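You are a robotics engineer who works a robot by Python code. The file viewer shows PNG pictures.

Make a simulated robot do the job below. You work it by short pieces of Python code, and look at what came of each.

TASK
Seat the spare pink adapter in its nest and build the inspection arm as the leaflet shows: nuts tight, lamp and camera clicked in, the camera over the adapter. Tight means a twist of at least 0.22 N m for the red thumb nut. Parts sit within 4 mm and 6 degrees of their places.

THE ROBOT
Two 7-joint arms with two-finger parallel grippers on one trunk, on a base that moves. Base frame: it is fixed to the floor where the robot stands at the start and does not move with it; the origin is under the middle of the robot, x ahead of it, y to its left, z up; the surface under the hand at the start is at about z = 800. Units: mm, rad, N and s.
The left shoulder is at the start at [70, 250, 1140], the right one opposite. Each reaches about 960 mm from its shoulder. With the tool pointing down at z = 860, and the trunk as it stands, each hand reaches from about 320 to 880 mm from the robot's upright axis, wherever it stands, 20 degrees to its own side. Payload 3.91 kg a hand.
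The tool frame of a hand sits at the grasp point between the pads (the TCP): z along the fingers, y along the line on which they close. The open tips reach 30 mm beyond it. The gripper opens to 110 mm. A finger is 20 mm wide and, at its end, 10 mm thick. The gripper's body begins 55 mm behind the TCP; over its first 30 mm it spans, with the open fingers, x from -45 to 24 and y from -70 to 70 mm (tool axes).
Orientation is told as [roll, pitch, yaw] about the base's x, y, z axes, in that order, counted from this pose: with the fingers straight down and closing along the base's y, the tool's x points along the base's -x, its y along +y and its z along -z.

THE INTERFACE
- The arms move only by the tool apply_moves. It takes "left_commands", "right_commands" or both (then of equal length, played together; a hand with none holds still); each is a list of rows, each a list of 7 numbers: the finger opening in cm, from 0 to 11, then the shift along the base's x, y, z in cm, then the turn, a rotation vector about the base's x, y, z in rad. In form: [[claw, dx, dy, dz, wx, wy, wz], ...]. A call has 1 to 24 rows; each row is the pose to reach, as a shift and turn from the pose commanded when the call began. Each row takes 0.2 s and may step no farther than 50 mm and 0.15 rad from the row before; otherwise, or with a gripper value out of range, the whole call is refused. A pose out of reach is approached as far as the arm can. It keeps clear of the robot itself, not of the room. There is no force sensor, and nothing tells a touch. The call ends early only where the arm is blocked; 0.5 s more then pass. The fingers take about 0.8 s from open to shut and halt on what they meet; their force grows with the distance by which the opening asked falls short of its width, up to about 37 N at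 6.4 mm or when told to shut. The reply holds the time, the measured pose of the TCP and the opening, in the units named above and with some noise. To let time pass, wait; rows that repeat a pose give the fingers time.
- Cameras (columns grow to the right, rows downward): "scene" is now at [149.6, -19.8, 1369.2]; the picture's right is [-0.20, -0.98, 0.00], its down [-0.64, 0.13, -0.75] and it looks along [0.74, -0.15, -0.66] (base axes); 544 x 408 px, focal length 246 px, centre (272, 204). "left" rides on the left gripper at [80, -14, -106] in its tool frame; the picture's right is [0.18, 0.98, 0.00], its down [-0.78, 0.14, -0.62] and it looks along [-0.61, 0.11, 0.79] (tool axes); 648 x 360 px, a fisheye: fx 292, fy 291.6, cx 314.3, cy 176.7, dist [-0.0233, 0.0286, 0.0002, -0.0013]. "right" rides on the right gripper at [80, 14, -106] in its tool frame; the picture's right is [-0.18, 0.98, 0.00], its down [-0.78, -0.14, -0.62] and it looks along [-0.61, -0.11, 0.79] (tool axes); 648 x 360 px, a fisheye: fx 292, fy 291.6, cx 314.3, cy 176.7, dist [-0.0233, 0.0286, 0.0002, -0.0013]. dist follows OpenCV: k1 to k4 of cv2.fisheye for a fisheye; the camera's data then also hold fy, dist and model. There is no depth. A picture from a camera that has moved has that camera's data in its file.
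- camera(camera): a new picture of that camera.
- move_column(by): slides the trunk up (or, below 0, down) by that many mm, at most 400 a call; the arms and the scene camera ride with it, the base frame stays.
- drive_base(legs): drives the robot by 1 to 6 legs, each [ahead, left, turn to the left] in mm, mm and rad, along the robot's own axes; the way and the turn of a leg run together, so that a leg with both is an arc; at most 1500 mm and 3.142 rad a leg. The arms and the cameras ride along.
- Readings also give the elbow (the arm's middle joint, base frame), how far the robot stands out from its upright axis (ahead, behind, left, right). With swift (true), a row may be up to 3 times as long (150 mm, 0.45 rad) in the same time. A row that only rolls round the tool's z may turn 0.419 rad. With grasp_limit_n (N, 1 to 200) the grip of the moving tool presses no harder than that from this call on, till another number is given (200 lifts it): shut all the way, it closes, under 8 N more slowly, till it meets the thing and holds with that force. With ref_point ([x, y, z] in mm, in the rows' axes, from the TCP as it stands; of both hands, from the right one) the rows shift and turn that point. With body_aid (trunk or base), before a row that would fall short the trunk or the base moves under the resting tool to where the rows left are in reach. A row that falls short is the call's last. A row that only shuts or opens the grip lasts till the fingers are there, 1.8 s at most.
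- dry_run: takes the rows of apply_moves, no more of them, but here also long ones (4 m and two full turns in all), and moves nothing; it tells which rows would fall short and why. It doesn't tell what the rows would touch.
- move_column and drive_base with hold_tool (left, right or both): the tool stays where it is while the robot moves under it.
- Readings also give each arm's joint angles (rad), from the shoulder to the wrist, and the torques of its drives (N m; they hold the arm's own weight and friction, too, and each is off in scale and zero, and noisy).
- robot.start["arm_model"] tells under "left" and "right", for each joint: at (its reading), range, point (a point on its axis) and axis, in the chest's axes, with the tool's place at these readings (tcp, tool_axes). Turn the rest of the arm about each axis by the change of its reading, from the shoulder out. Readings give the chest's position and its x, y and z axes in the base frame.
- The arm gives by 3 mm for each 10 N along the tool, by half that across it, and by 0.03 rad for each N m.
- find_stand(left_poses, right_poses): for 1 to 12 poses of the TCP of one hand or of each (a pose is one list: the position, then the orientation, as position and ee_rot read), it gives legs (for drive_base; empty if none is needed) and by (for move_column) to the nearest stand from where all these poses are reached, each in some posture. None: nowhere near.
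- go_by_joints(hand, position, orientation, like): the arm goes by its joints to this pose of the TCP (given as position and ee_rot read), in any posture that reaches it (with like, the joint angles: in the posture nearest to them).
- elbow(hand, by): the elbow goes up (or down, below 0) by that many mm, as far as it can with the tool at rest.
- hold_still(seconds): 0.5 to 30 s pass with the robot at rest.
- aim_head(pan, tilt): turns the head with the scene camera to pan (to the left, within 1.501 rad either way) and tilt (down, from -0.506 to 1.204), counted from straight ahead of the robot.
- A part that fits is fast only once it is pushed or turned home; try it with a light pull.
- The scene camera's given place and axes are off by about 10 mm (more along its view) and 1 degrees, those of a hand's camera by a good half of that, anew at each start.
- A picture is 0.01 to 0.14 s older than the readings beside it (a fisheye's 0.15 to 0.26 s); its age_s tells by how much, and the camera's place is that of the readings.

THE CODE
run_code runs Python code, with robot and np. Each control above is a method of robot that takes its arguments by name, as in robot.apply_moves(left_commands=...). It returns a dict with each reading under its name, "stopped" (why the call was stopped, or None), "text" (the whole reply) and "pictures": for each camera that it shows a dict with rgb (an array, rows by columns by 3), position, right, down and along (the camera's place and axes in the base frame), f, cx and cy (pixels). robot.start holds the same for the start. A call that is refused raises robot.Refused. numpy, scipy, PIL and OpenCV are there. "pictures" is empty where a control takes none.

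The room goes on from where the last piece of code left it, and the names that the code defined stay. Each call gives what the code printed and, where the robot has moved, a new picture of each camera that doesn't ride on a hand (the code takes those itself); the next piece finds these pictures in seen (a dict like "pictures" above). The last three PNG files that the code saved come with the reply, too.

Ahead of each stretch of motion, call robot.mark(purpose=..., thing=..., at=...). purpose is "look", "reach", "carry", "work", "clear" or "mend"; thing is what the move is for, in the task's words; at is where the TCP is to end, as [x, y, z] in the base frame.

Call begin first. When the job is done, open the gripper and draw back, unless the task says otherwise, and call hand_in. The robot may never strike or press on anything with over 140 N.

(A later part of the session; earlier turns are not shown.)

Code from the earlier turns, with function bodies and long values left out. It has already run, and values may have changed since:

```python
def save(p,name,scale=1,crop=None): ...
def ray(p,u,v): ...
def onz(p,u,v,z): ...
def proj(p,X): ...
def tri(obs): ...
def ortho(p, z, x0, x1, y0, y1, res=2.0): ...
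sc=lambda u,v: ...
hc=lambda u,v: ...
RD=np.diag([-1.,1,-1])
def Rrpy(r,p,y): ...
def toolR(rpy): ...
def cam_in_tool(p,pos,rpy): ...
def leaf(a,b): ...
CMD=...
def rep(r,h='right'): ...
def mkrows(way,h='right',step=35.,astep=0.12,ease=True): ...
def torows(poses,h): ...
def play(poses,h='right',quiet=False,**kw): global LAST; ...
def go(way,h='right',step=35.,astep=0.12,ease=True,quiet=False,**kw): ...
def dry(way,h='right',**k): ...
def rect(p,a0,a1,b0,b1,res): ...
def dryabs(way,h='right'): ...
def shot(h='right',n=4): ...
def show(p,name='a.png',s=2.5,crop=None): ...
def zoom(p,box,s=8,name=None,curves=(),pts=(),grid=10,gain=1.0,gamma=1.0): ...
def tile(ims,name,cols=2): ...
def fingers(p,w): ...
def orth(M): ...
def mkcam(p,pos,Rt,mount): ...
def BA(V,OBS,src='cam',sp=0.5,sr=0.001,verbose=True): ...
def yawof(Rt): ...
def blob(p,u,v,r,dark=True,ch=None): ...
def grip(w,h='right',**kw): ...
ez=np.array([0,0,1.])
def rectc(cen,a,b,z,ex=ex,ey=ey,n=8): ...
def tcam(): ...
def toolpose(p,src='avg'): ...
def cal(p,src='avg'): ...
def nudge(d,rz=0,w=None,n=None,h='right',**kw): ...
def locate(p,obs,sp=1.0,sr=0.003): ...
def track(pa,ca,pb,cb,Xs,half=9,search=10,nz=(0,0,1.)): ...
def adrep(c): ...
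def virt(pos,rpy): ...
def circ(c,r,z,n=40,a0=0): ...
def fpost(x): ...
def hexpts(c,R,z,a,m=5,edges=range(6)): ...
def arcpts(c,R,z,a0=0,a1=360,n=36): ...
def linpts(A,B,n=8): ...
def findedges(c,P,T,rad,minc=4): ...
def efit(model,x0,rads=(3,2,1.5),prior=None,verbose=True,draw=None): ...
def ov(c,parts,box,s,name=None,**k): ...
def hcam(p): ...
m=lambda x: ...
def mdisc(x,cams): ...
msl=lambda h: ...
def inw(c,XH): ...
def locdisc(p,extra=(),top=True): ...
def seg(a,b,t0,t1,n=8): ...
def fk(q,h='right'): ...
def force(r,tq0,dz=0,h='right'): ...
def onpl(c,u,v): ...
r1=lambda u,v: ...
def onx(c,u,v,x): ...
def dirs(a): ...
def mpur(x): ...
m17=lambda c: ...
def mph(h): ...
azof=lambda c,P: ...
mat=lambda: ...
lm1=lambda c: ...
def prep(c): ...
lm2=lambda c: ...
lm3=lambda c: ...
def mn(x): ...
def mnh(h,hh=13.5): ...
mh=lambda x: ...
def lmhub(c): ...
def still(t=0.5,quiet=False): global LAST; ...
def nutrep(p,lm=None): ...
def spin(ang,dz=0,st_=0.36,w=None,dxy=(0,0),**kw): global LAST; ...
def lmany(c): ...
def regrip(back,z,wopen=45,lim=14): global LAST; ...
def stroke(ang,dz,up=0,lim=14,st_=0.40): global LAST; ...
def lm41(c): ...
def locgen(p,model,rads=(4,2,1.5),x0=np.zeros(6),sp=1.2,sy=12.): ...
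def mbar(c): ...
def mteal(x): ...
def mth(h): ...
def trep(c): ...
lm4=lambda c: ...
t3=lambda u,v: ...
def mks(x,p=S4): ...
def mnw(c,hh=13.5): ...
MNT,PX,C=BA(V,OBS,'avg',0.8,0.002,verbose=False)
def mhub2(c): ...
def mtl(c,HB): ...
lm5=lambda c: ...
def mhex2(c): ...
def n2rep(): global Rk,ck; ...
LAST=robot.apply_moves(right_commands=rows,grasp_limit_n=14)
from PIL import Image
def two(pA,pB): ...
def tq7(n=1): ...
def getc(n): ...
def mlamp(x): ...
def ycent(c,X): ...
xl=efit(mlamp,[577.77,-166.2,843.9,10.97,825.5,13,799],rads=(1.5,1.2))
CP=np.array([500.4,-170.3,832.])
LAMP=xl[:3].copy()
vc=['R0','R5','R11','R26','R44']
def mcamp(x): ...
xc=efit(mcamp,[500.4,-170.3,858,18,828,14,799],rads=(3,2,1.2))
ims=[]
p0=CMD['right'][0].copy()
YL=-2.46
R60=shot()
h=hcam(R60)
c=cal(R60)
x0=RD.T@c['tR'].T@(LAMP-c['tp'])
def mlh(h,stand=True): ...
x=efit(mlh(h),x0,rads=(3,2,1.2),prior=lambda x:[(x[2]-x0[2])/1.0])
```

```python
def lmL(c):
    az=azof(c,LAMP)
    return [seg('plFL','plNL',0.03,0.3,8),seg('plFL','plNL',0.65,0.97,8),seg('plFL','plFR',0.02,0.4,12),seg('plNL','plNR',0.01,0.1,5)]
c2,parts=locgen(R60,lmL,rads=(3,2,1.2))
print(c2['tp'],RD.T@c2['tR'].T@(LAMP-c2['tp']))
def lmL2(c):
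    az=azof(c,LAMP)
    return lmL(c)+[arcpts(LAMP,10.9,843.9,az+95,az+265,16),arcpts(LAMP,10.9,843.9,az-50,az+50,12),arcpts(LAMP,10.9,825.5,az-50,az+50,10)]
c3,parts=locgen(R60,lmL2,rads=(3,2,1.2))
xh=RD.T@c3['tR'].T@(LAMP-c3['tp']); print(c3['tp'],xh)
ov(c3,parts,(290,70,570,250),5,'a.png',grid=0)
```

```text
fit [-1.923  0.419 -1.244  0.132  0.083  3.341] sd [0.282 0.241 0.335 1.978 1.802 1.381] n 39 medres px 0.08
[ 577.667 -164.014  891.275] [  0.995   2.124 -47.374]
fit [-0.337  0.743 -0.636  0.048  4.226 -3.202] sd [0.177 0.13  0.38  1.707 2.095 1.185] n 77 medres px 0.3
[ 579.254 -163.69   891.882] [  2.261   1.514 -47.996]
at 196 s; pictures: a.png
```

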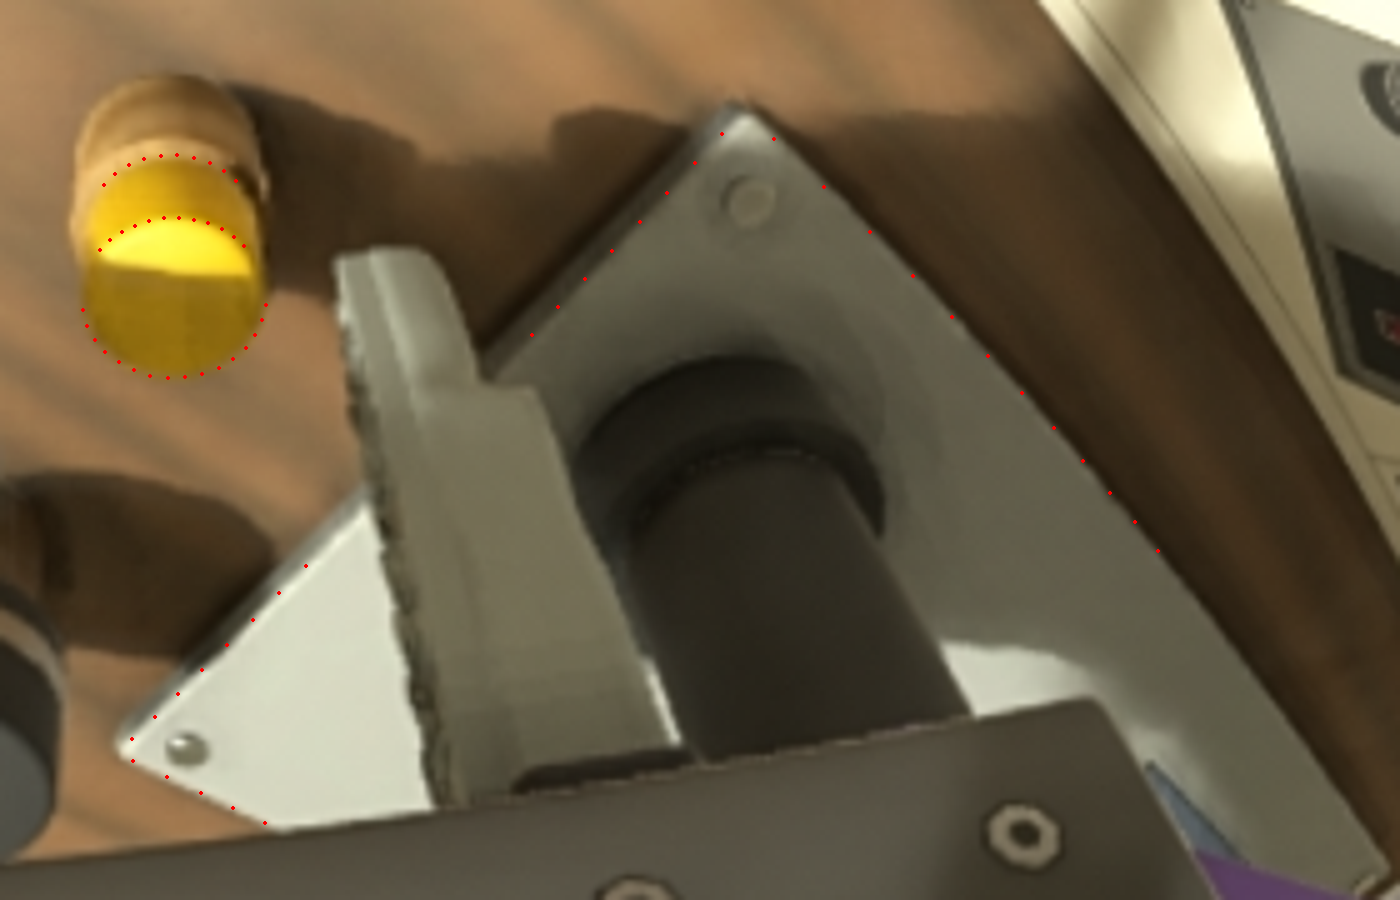

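```python
go([([577.0,-167.8,872],None,35),([577.0,-167.8,859.5],None,32)],step=11)
still(quiet=True); rep(LAST)
R61=shot(); h=hcam(R61); c=cal(R61)
x0=RD.T@c['tR'].T@(LAMP-c['tp']); print('pred in hand',x0)
x=efit(mlh(h),x0,rads=(4,2,1.2),prior=lambda x:[(x[2]-x0[2])/1.0]); print(inw(c,x))
ov(h,[e for _,e in mlh(h)(x)],(260,70,400,210),7,'a.png',grid=0)
```

```text
t 197.8 pos [576.9, -166.0, 860.5] rot [0.0, -0.002, -2.461] w 32.3 stop None
  q [1.363, 0.806, -1.545, 2.185, -1.765, 1.553, 0.698] tq [15.42, 1.66, 9.88, 3.17, 0.07, 0.07, 0.01]
t 198.3 pos [576.9, -166.0, 860.5] rot [0.0, 0.0, -2.461] w 32.3 stop None
  q [1.363, 0.806, -1.545, 2.187, -1.765, 1.553, 0.698] tq [15.02, 1.24, 9.89, 2.9, 0.1, 0.11, -0.04]
pred in hand [ -1.428   2.034 -15.79 ]
fit [  0.094   1.828 -18.245] sd [0.163 0.055 0.272] n 57 medres px 0.28
[ 576.615 -167.075  841.442]
at 198 s; pictures: scene, a.png
```

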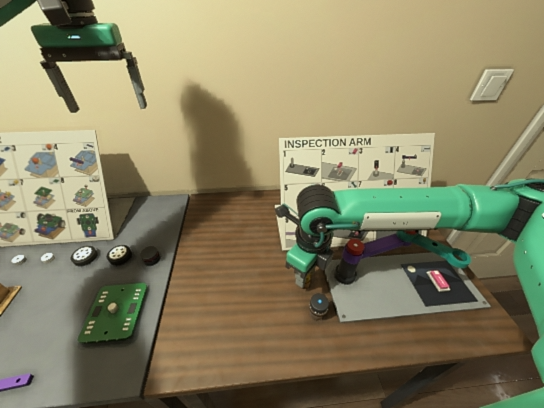

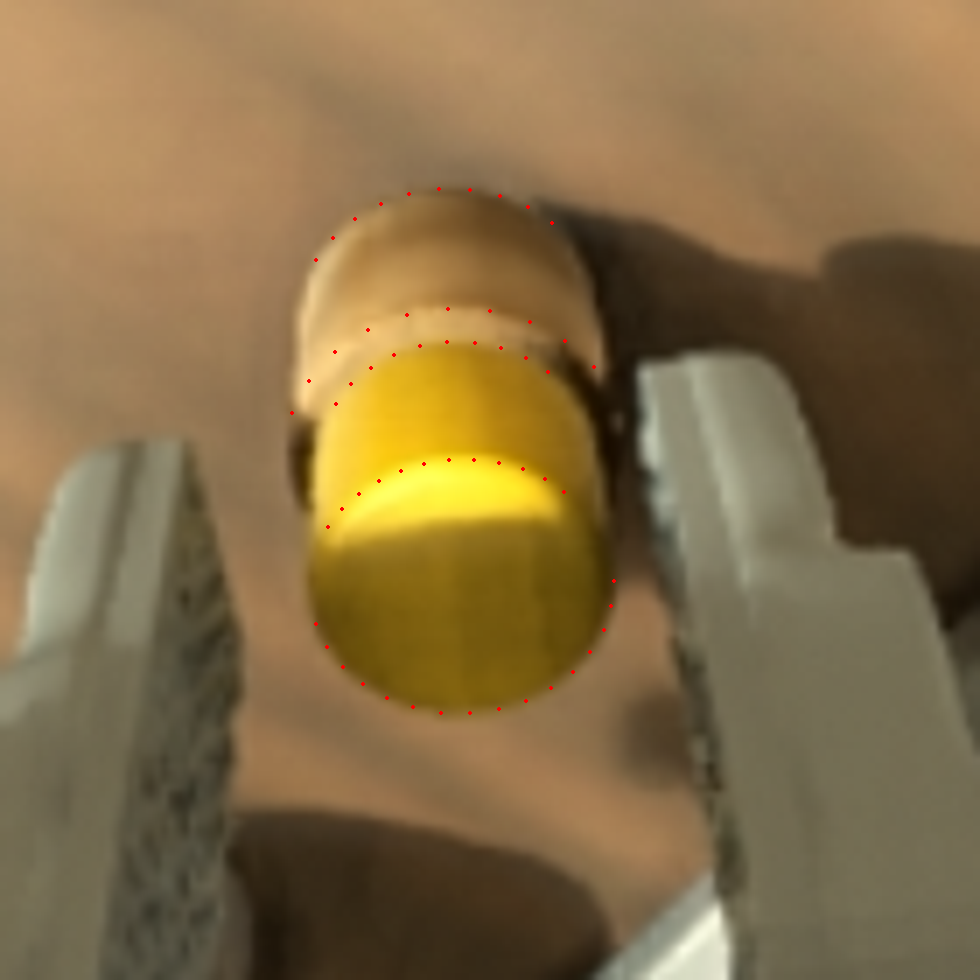

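```python
p,Q,w=CMD['right']; p2=p+np.array([1.1,-1.3,-1.2])
play([(p2,Q,28.),(p2,Q,27.),(p2,Q,0.)],grasp_limit_n=30)
still(quiet=True); rep(LAST)
R62=shot(); h=hcam(R62); c=cal(R62)
x0=RD.T@c['tR'].T@(LAMP-c['tp']); print('pred in hand',x0)
x=efit(mlh(h),x0,rads=(4,2,1.2),prior=lambda x:[(x[2]-x0[2])/1.0]); print(inw(c,x))
ov(h,[e for _,e in mlh(h)(x)],(260,70,400,210),7,'a.png',grid=0)
```

```text
t 199.3 pos [578.5, -168.3, 858.5] rot [-0.001, -0.004, -2.461] w 20.4 stop None
  q [1.36, 0.81, -1.545, 2.18, -1.763, 1.55, 0.688] tq [15.31, 1.97, 9.93, 2.73, 0.17, 0.07, -0.06]
t 199.8 pos [578.4, -168.3, 858.6] rot [-0.001, -0.002, -2.461] w 20.4 stop None
  q [1.36, 0.81, -1.545, 2.18, -1.763, 1.55, 0.689] tq [14.95, 1.37, 9.81, 2.92, 0.04, 0.11, -0.02]
pred in hand [ -0.65   -1.505 -14.731]
fit [  0.074  -0.328 -16.512] sd [0.192 0.079 0.322] n 57 medres px 0.26
[ 578.101 -167.643  842.116]
at 200 s; pictures: scene, a.png
```

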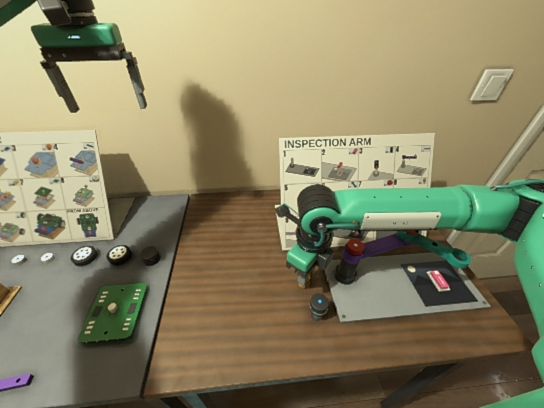

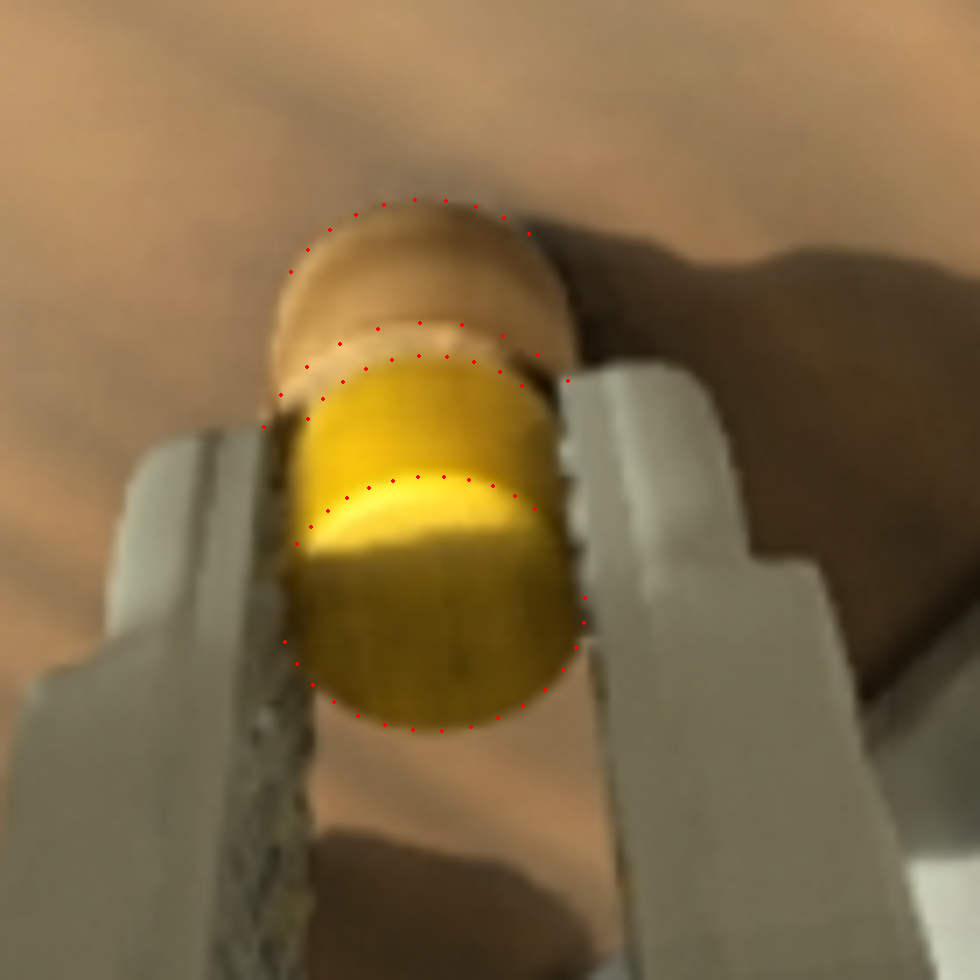

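```python
robot.mark(purpose="carry",thing="yellow lamp",at=[551.5,-458,950])
p,Q,w=CMD['right']
play([(p+[0,0,z],Q,0.) for z in (3,8,15,23,32,42,50,50)])
R63=shot(); h=hcam(R63)
zoom(h,(260,50,400,210),7,'a.png',grid=10)
```

```text
t 201.6 pos [577.3, -166.4, 907.6] rot [-0.001, -0.004, -2.461] w 20.4 stop None
  q [1.436, 0.81, -1.496, 2.199, -1.658, 1.607, 0.703] tq [15.04, 0.59, 9.95, 1.88, 0.13, 0.1, -0.01]
at 202 s; pictures: scene, a.png
```

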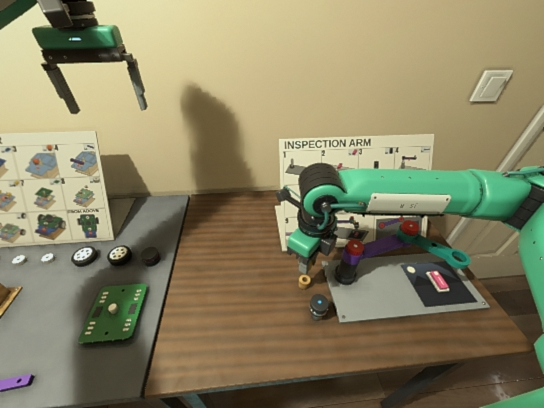

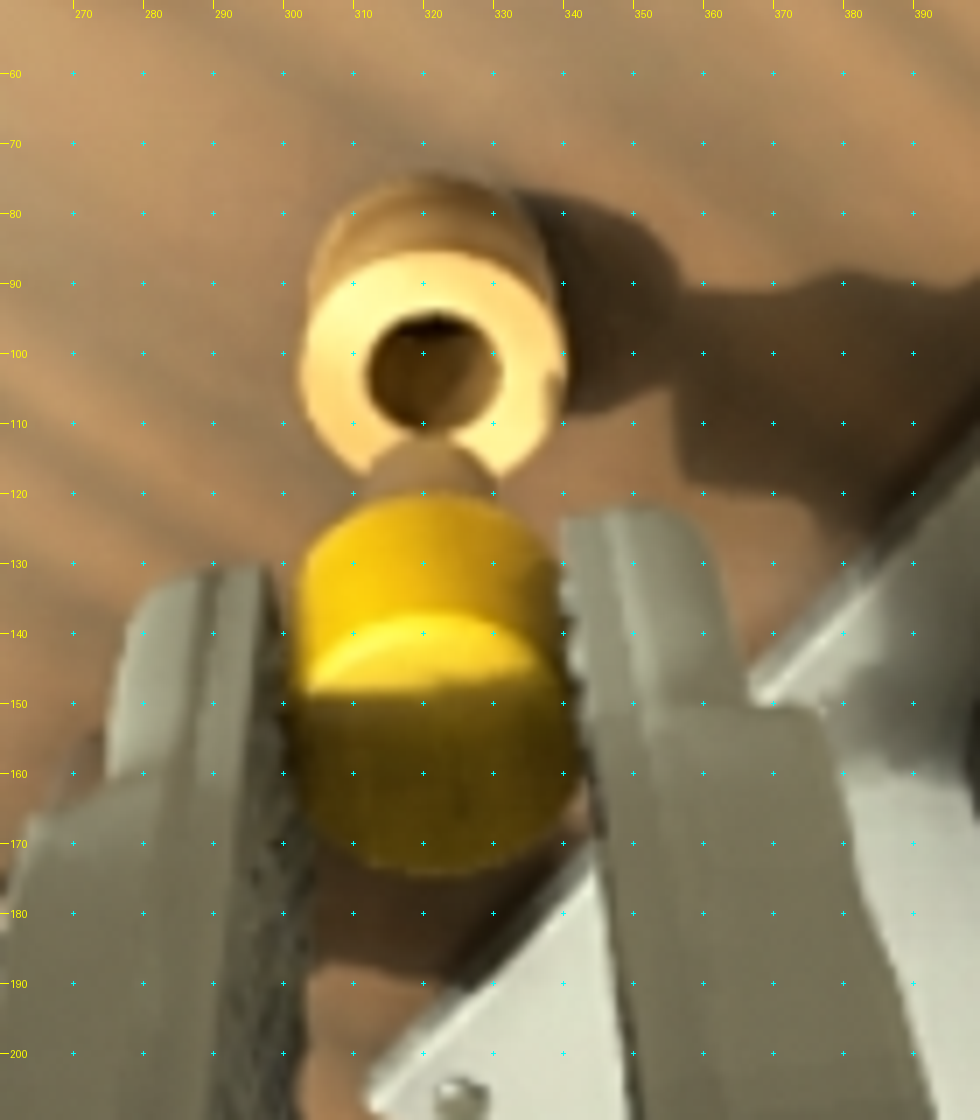

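```python
def mlp(h,R=10.9):
    def m(x):
        return [(h,arcpts(x[:2],R,x[2],-55,55,14)),(h,arcpts(x[:2],R,x[2],135,225,12)),(h,arcpts(x[:2],R,x[2]-x[3],130,235,12))]
    return m
xa=efit(mlp(h),[-0.5,-0.2,-15.5,18.4],rads=(2,1.5,1.2),prior=lambda x:[(x[2]+15.5)/0.5])
for r in (5.4,5.7,6.0):
    xp=efit(lambda y:[(h,arcpts(y[1:3],r,y[0],130,235,14))],[-57,xa[0],xa[1]],rads=(2.5,1.5,1.2),prior=lambda y:[(y[1]-xa[0])/0.01])
xp=efit(lambda y:[(h,arcpts(y[1:3],y[3],y[0],130,235,14))],[-57,xa[0],xa[1],5.7],rads=(2.5,1.5,1.2),prior=lambda y:[(y[1]-xa[0])/0.01])
c=cal(R63)
xs=efit(lambda y:[(c,arcpts(y[:2],y[2],825.5,azof(c,LAMP)-130,azof(c,LAMP)+130,24)),(c,arcpts(y[:2],y[3],825.5,n=20))],[578,-167,13.7,7])
ov(h,[e for _,e in mlp(h)(xa)]+[arcpts(xp[1:3],xp[3],xp[0],100,260,14)],(290,90,355,180),12,'a.png',grid=0)
```

```text
fit [ -1.466   0.077 -13.844  18.183] sd [0.386 0.131 0.586 0.27 ] n 39 medres px 0.21
fit [-54.326  -1.466  -0.195] sd [0.194 0.01  0.108] n 13 medres px 0.11
fit [-53.513  -1.466  -0.106] sd [0.204 0.01  0.112] n 12 medres px 0.07
fit [-53.579  -1.466   0.459] sd [0.259 0.01  0.127] n 14 medres px 0.24
fit [-54.751  -1.466  -0.193   5.27 ] sd [1.141 0.01  0.164 0.404] n 11 medres px 0.15
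fit [ 578.521 -166.63    13.035    6.577] sd [0.057 0.058 0.06  0.054] n 44 medres px 0.13
at 202 s; pictures: a.png
```

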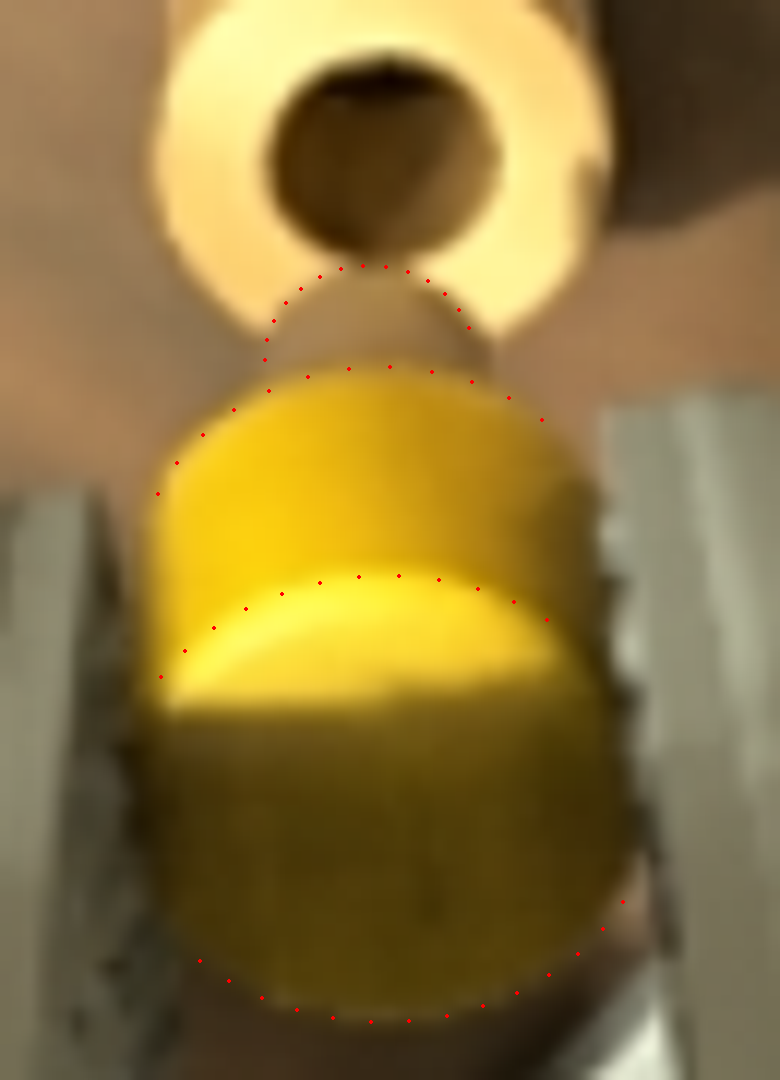

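```python
go([([575,-178,975],None,0),([566,-245,1002],None,0),([553,-425,1000],None,0),([550.7,-458.0,992],None,0),([550.7,-458.0,984],None,0)],step=40)
still(quiet=True); rep(LAST)
R64=shot(); h=hcam(R64)
Image.fromarray(R64['rgb']).resize((1296,720),Image.LANCZOS).save('b.png')
zoom(h,(260,50,400,210),7,'a.png',grid=10)
```

```text
t 204.8 pos [552.7, -456.5, 982.1] rot [-0.001, -0.002, -2.461] w 20.4 stop None
  q [1.452, 1.524, -1.311, 2.128, -1.501, 1.695, -0.073] tq [8.01, 1.53, 10.4, 0.35, 0.07, 0.09, -0.04]
t 205.3 pos [552.8, -456.5, 982.1] rot [-0.003, -0.002, -2.46] w 20.4 stop None
  q [1.452, 1.524, -1.311, 2.128, -1.501, 1.695, -0.073] tq [7.69, 1.64, 10.36, 0.04, 0.01, 0.1, 0.0]
at 205 s; pictures: scene, b.png, a.png
```

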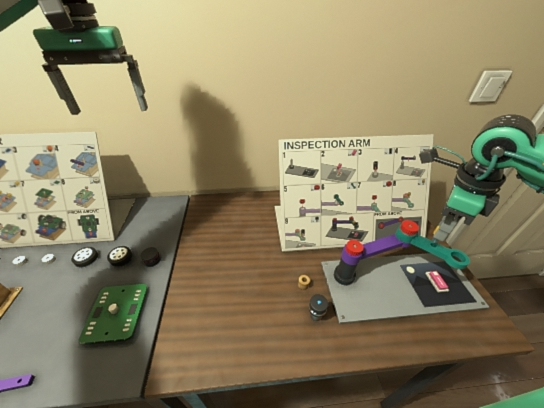

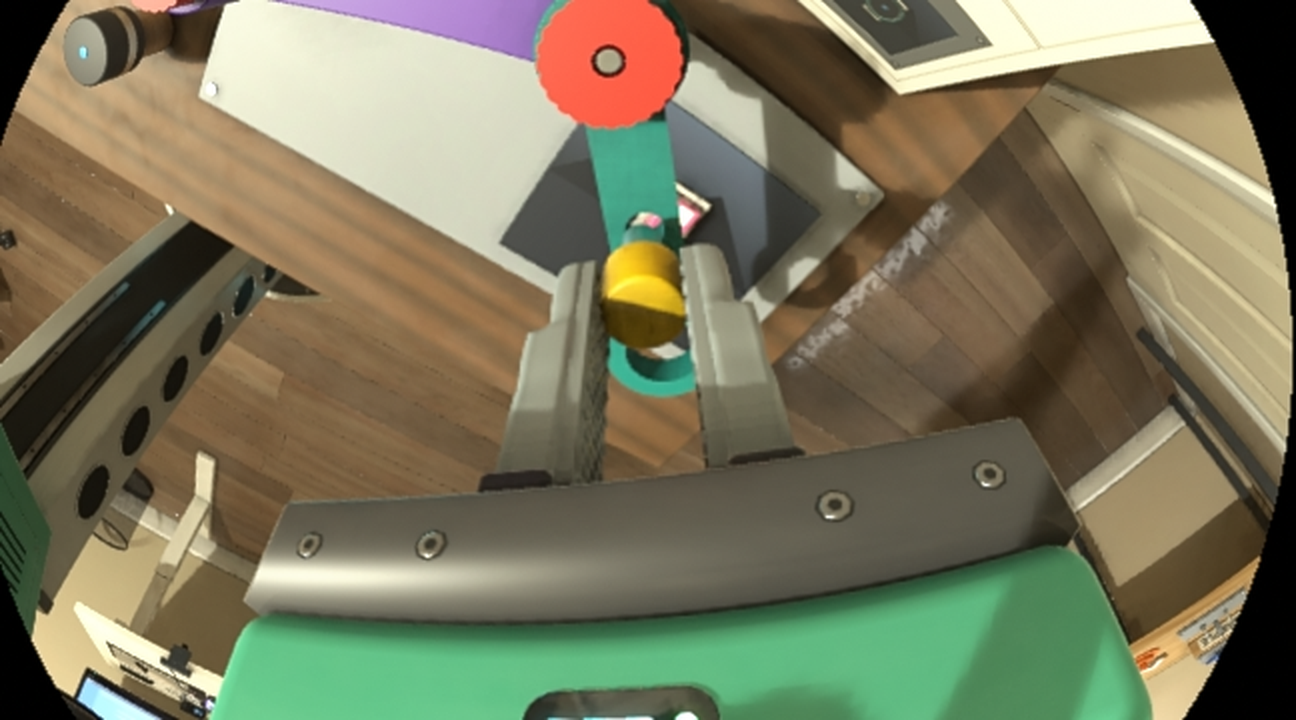

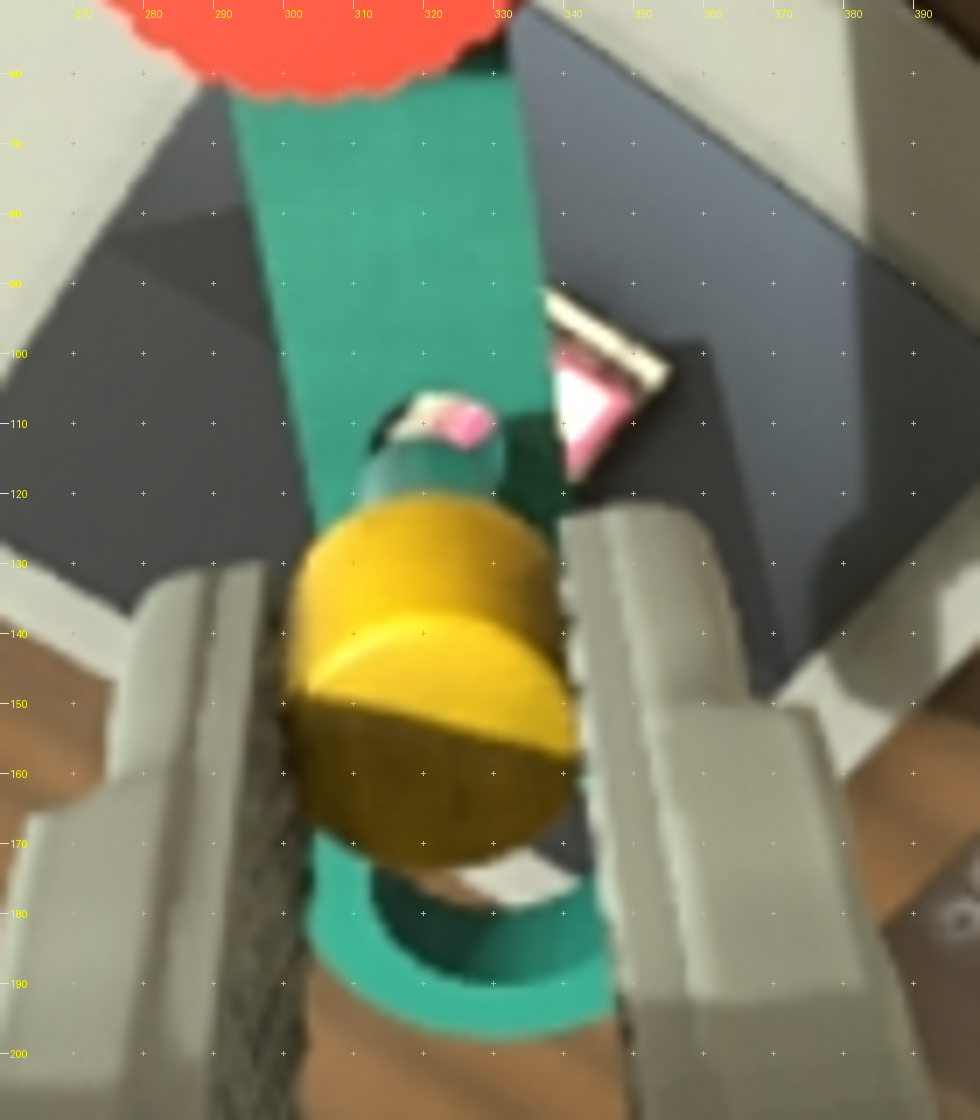

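```python
def lm6(c): return [seg('plNL','plNR',0.03,0.62,16),seg('mNL','mFL',0.04,0.45,8),seg('mNL','mNR',0.03,0.28,4),seg('mFL','mFR',0.35,0.95,8),seg('mFR','mNR',0.04,0.45,6),seg('plFR','plNR',0.03,0.5,8),seg('plFL','plFR',0.66,0.97,8),seg('plNL','plFL',0.03,0.25,4)]
c,parts=locgen(R64,lm6,rads=(3,2,1.2)); print(c['tp'])
def mteal(c,sides=(28,62),ring=True):
    # x: hub x,y, angle, z at hub, slope
    def m(x):
        d,n=dirs(x[2]); o=np.array([x[0],x[1],0]); zb=lambda s:x[3]+s*x[4]; a=np.degrees(x[2])
        L=[(c,linpts(o+sides[0]*d+s*12.1*n+zb(sides[0])*ez,o+sides[1]*d+s*12.1*n+zb(sides[1])*ez,10)) for s in(1,-1)]
        L+=[(c,arcpts(o+60*d,6.1,zb(60),a+110,a+250,12))]
        if ring: L+=[(c,arcpts(o+110*d,22.05,zb(110),a-60,a+25,10)),(c,arcpts(o+110*d,14.2,zb(110),a-70,a+40,10))]
        return L
    return m
xn=efit(lambda x:[(c,arcpts(x[:2],17.95,x[2],-141-100,-141+100,28)),(c,arcpts(x[:2],4.17,x[2],n=16))],[597.9,-420.1,939],rads=(4,2,1.2))
xt=efit(mteal(c),[xn[0],xn[1],np.radians(-141),916,0],rads=(3,2,1.2),prior=lambda x:[(x[0]-xn[0])/0.3,(x[1]-xn[1])/0.3,(x[3]-(xn[2]-23.4))/0.5,x[4]/0.03])
d,n=dirs(xt[2]); print('angle',np.degrees(xt[2]),'hole',np.r_[xt[:2],xt[3]+60*xt[4]]+60*d,'ring',np.r_[xt[:2],xt[3]+110*xt[4]]+110*d)
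print('pin tip',inw(c,[-1.0,-0.1,-54.5]))
ov(c,parts+[e for _,e in mteal(c)(xt)]+[arcpts(xn[:2],17.95,xn[2],n=36)],(230,0,450,210),6,'a.png',grid=0)
```

```text
fit [-0.954 -1.262 -0.553  3.506 -1.811 -1.815] sd [0.496 0.419 0.219 1.696 2.738 1.153] n 68 medres px 0.12
[ 550.882 -457.744  981.962]
fit [ 597.222 -421.826  939.626] sd [0.096 0.06  0.425] n 42 medres px 0.2
fit [ 597.483 -421.451   -2.479  914.595    0.007] sd [0.229 0.15  0.002 0.85  0.006] n 56 medres px 0.09
angle -142.05995161103485 hole [ 550.164 -458.341  915.043] ring [ 510.731 -489.083  915.416]
pin tip [ 551.497 -456.787  927.465]
at 205 s; pictures: a.png
```

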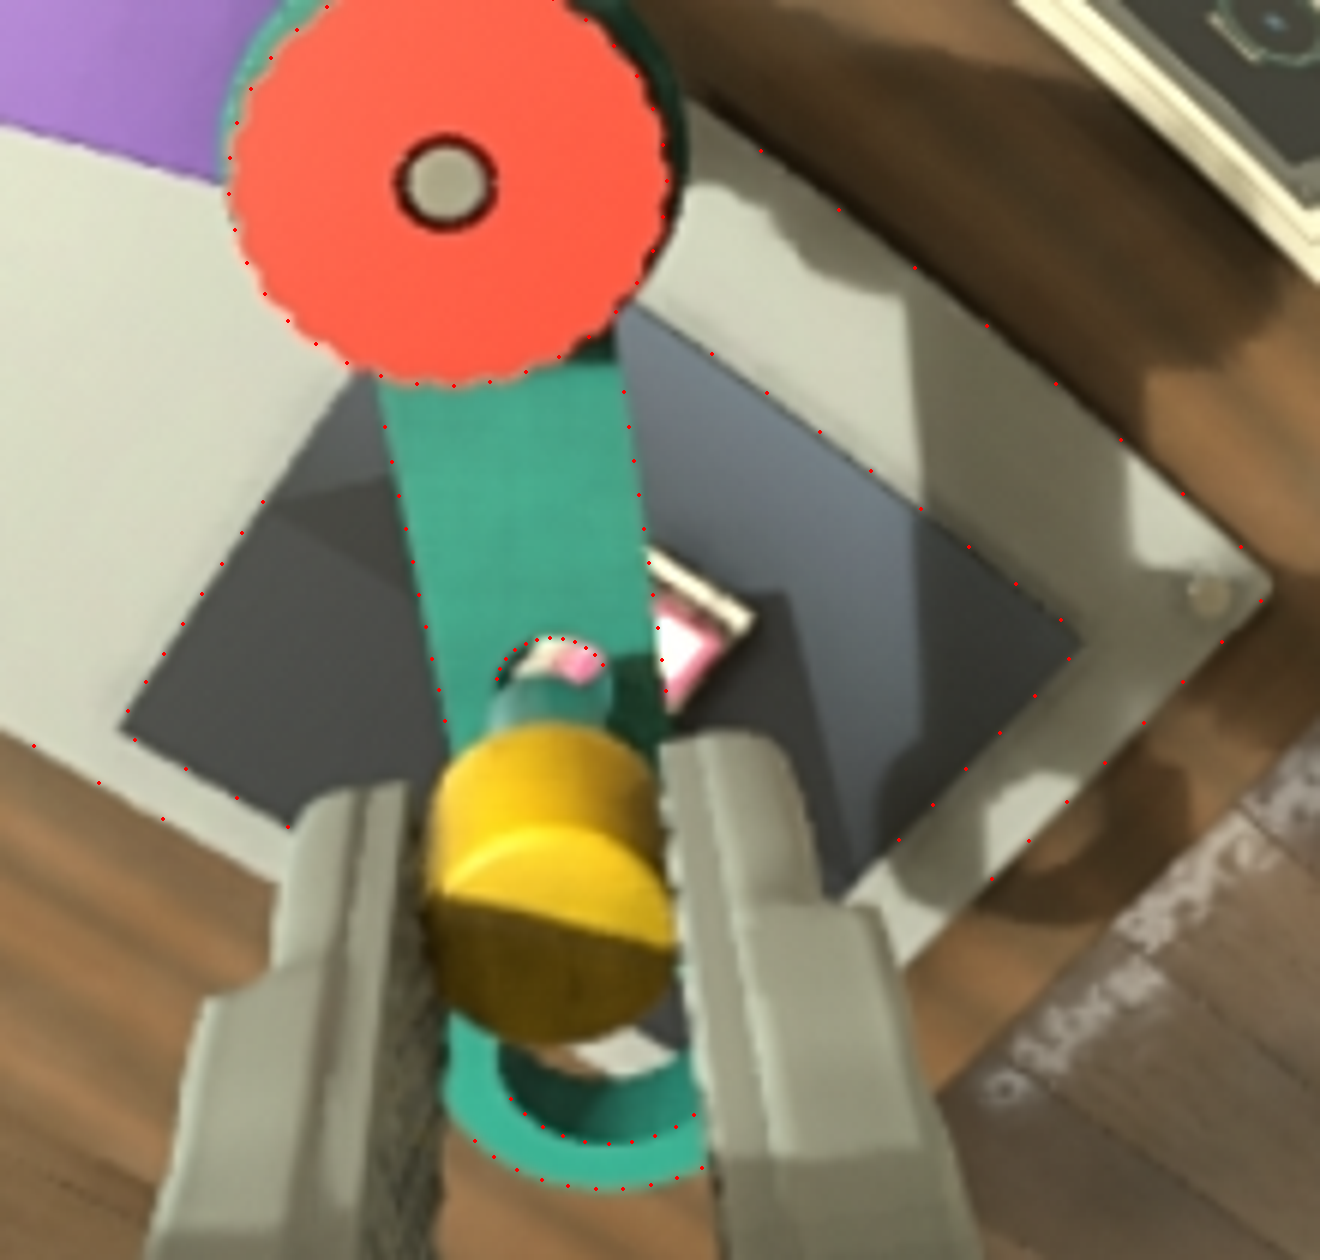

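```python
XT=xt.copy()
p,Q,w=CMD['right']; p2=p+np.array([-0.8,-1.0,-8.0])
play([(p+[-0.8,-1.0,-4],Q,0.),(p2,Q,0.),(p2,Q,0.)])
TQ1=np.array(LAST['right_joint torques'])
R65=shot(); h=hcam(R65)
def lampcheck(P,box=(290,85,355,150),s=14):
    c,parts=locgen(P,lm6,rads=(3,2,1.2)); print('tp',c['tp'])
    xt=efit(mteal(c,sides=(28,58)),XT,rads=(3,2,1.2),prior=lambda x:[(x[0]-XT[0])/1,(x[1]-XT[1])/1,(x[3]-915.3)/0.7,x[4]/0.005])
    d,n=dirs(xt[2]); hole=np.r_[xt[:2],xt[3]+60*xt[4]]+60*d; print('angle',np.degrees(xt[2]),'hole',hole)
    tip=inw(c,[-1.0,-0.1,-54.5]); print('pin tip',tip,'hole-tip',hole-tip, 'in hand',RD.T@c['tR'].T@(hole-tip))
    tile([zoom(c,box,s,grid=0,gamma=0.8),ov(c,[e for _,e in mteal(c)(xt)]+[arcpts(tip,5.7,tip[2],-141+90,-141+270,24)],box,s,grid=0,gamma=0.8)],'a.png')
    return c,xt
c,xt=lampcheck(R65)
```

```text
t 206.1 pos [550.8, -456.9, 973.1] rot [-0.003, -0.002, -2.46] w 20.4 stop None
  q [1.438, 1.532, -1.319, 2.133, -1.511, 1.674, -0.079] tq [8.01, 1.78, 10.59, -0.21, -0.01, 0.05, 0.06]
fit [-1.244 -1.863  0.395  2.261 -1.46  -0.732] sd [0.419 0.366 0.201 1.532 2.39  1.066] n 68 medres px 0.14
tp [ 548.978 -458.973  973.858]
fit [ 597.893 -421.111   -2.479  915.504    0.003] sd [0.19  0.146 0.002 0.512 0.004] n 56 medres px 0.16
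angle -142.02865504218852 hole [ 550.594 -458.027  915.709]
pin tip [ 549.565 -458.066  919.36 ] hole-tip [ 1.029  0.039 -3.651] in hand [-0.823  0.632 -3.648]
at 206 s; pictures: scene, a.png
```

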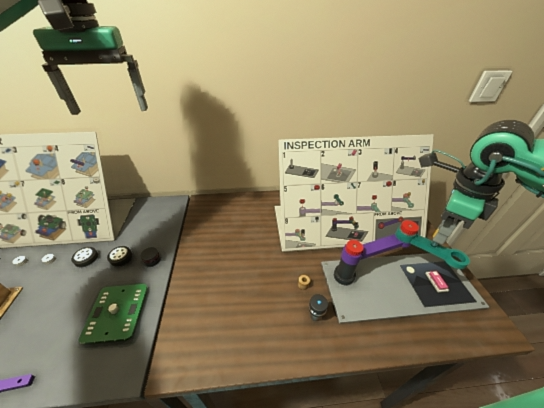

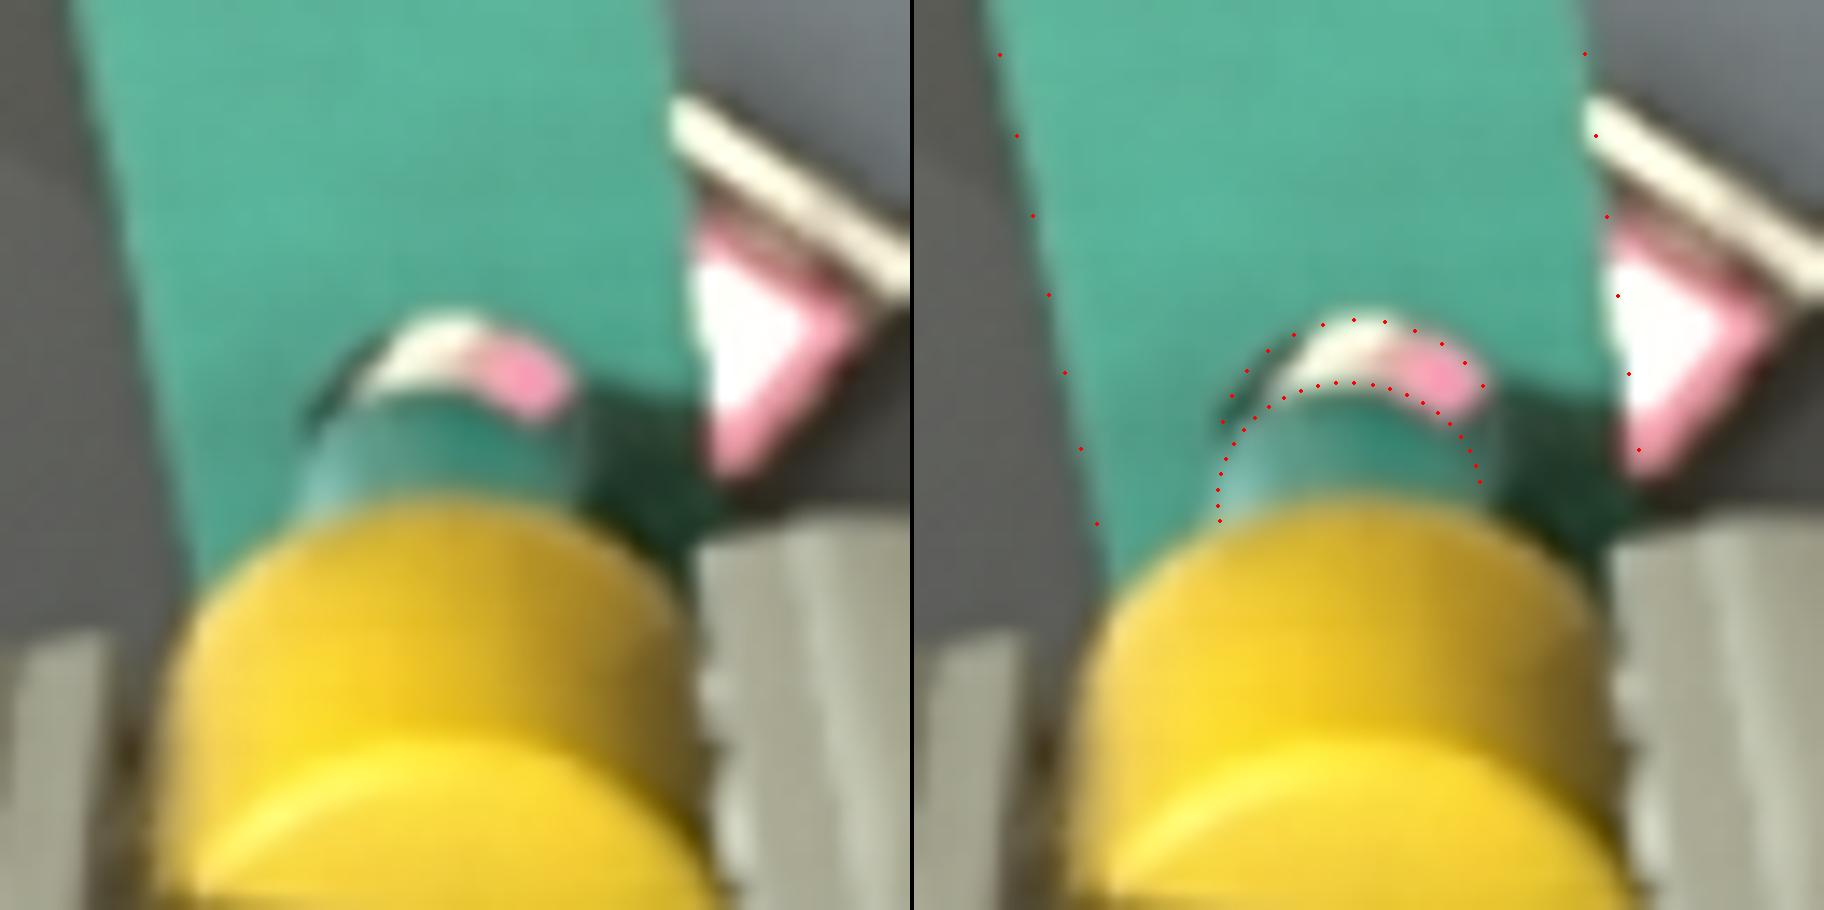

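```python
p,Q,w=CMD['right']; 
play([(p+[0.8,0.1,-1.5],Q,0.),(p+[0.8,0.1,-4],Q,0.),(p+[0.8,0.1,-6.5],Q,0.),(p+[0.8,0.1,-6.5],Q,0.)])
print(force(LAST,TQ1,-50),CMD['right'][0])
R66=shot(); c,xt=lampcheck(R66)
```

```text
t 207.0 pos [550.4, -455.9, 970.6] rot [0.001, 0.005, -2.46] w 20.4 stop None
  q [1.431, 1.534, -1.323, 2.138, -1.518, 1.66, -0.075] tq [6.05, 2.45, 8.01, 0.71, 0.22, 0.32, -0.07]
(array([ 1.5, -0.2,  5.8]), -0.13) [ 550.7 -458.9  969.5]
fit [-1.365 -1.216  0.231  3.496 -0.301 -0.329] sd [0.32  0.373 0.187 1.578 1.83  1.027] n 68 medres px 0.07
tp [ 549.069 -457.077  971.055]
fit [ 597.832 -420.926   -2.477  915.409    0.007] sd [0.199 0.155 0.002 0.547 0.004] n 54 medres px 0.17
angle -141.92488059934348 hole [ 550.6   -457.927  915.801]
pin tip [ 549.964 -456.086  916.562] hole-tip [ 0.636 -1.842 -0.761] in hand [ 0.669  1.833 -0.754]
at 207 s; pictures: scene, a.png
```

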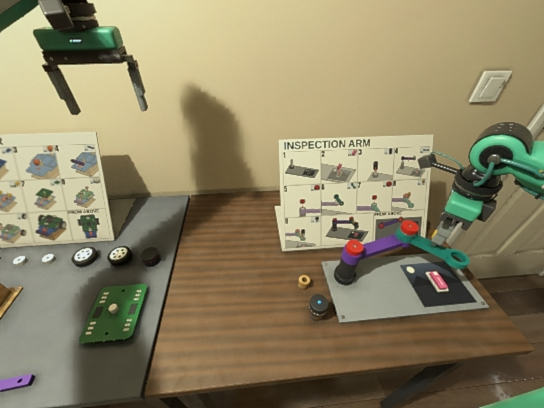

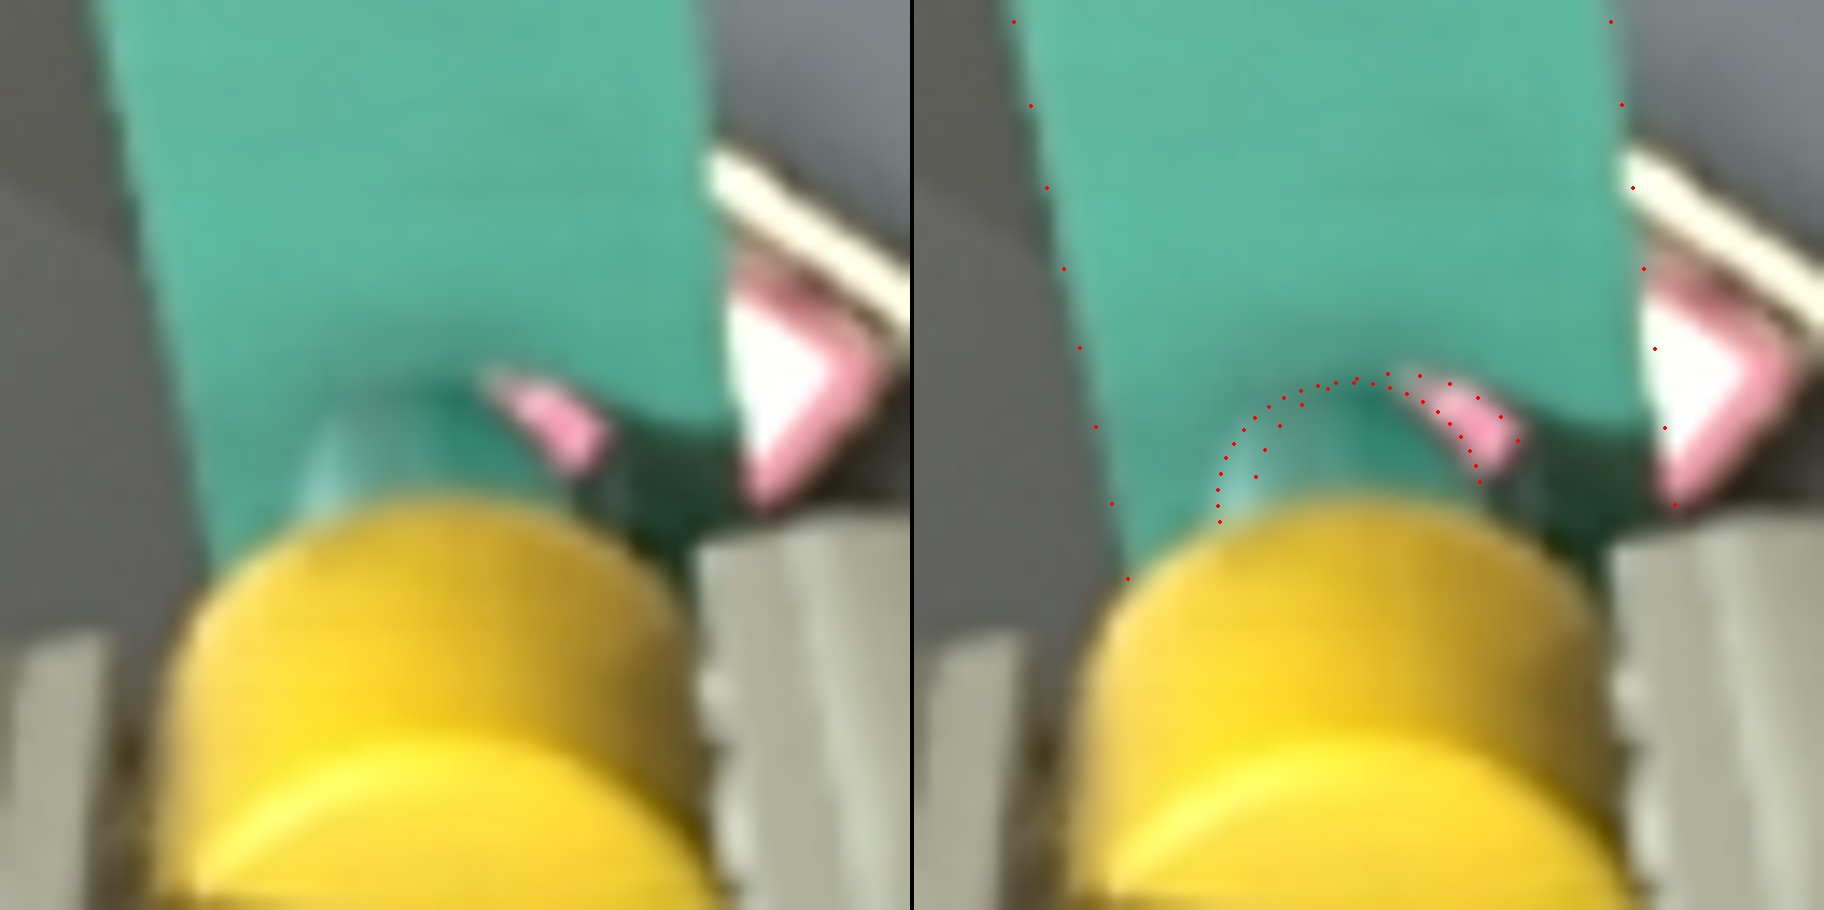

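```python
p,Q,w=CMD['right']; 
play([(p+[0.4,-0.6,1.0],Q,0.),(p+[0.8,-1.3,1.0],Q,0.),(p+[0.9,-1.6,0.5],Q,0.),(p+[0.9,-1.6,0.5],Q,0.)])
print(force(LAST,TQ1,-50),CMD['right'][0])
R67=shot(); c,xt=lampcheck(R67)
```

```text
t 207.9 pos [551.6, -457.1, 971.3] rot [-0.004, 0.001, -2.456] w 20.4 stop None
  q [1.429, 1.531, -1.323, 2.131, -1.515, 1.663, -0.08] tq [6.55, 2.07, 8.33, -0.06, -0.4, 0.12, 0.02]
(array([-0.6,  1.4,  6. ]), -0.04) [ 551.6 -460.5  970. ]
fit [-1.434 -1.503 -0.339  4.224 -1.446 -2.997] sd [0.418 0.387 0.201 1.648 2.412 1.116] n 68 medres px 0.13
tp [ 549.944 -458.115  970.886]
fit [ 598.368 -420.766   -2.478  914.932    0.014] sd [0.208 0.152 0.002 0.628 0.005] n 55 medres px 0.18
angle -142.00302738085276 hole [ 551.085 -457.703  915.745]
pin tip [ 550.61  -456.966  916.392] hole-tip [ 0.475 -0.737 -0.648] in hand [ 0.098  0.876 -0.641]
at 208 s; pictures: scene, a.png
```

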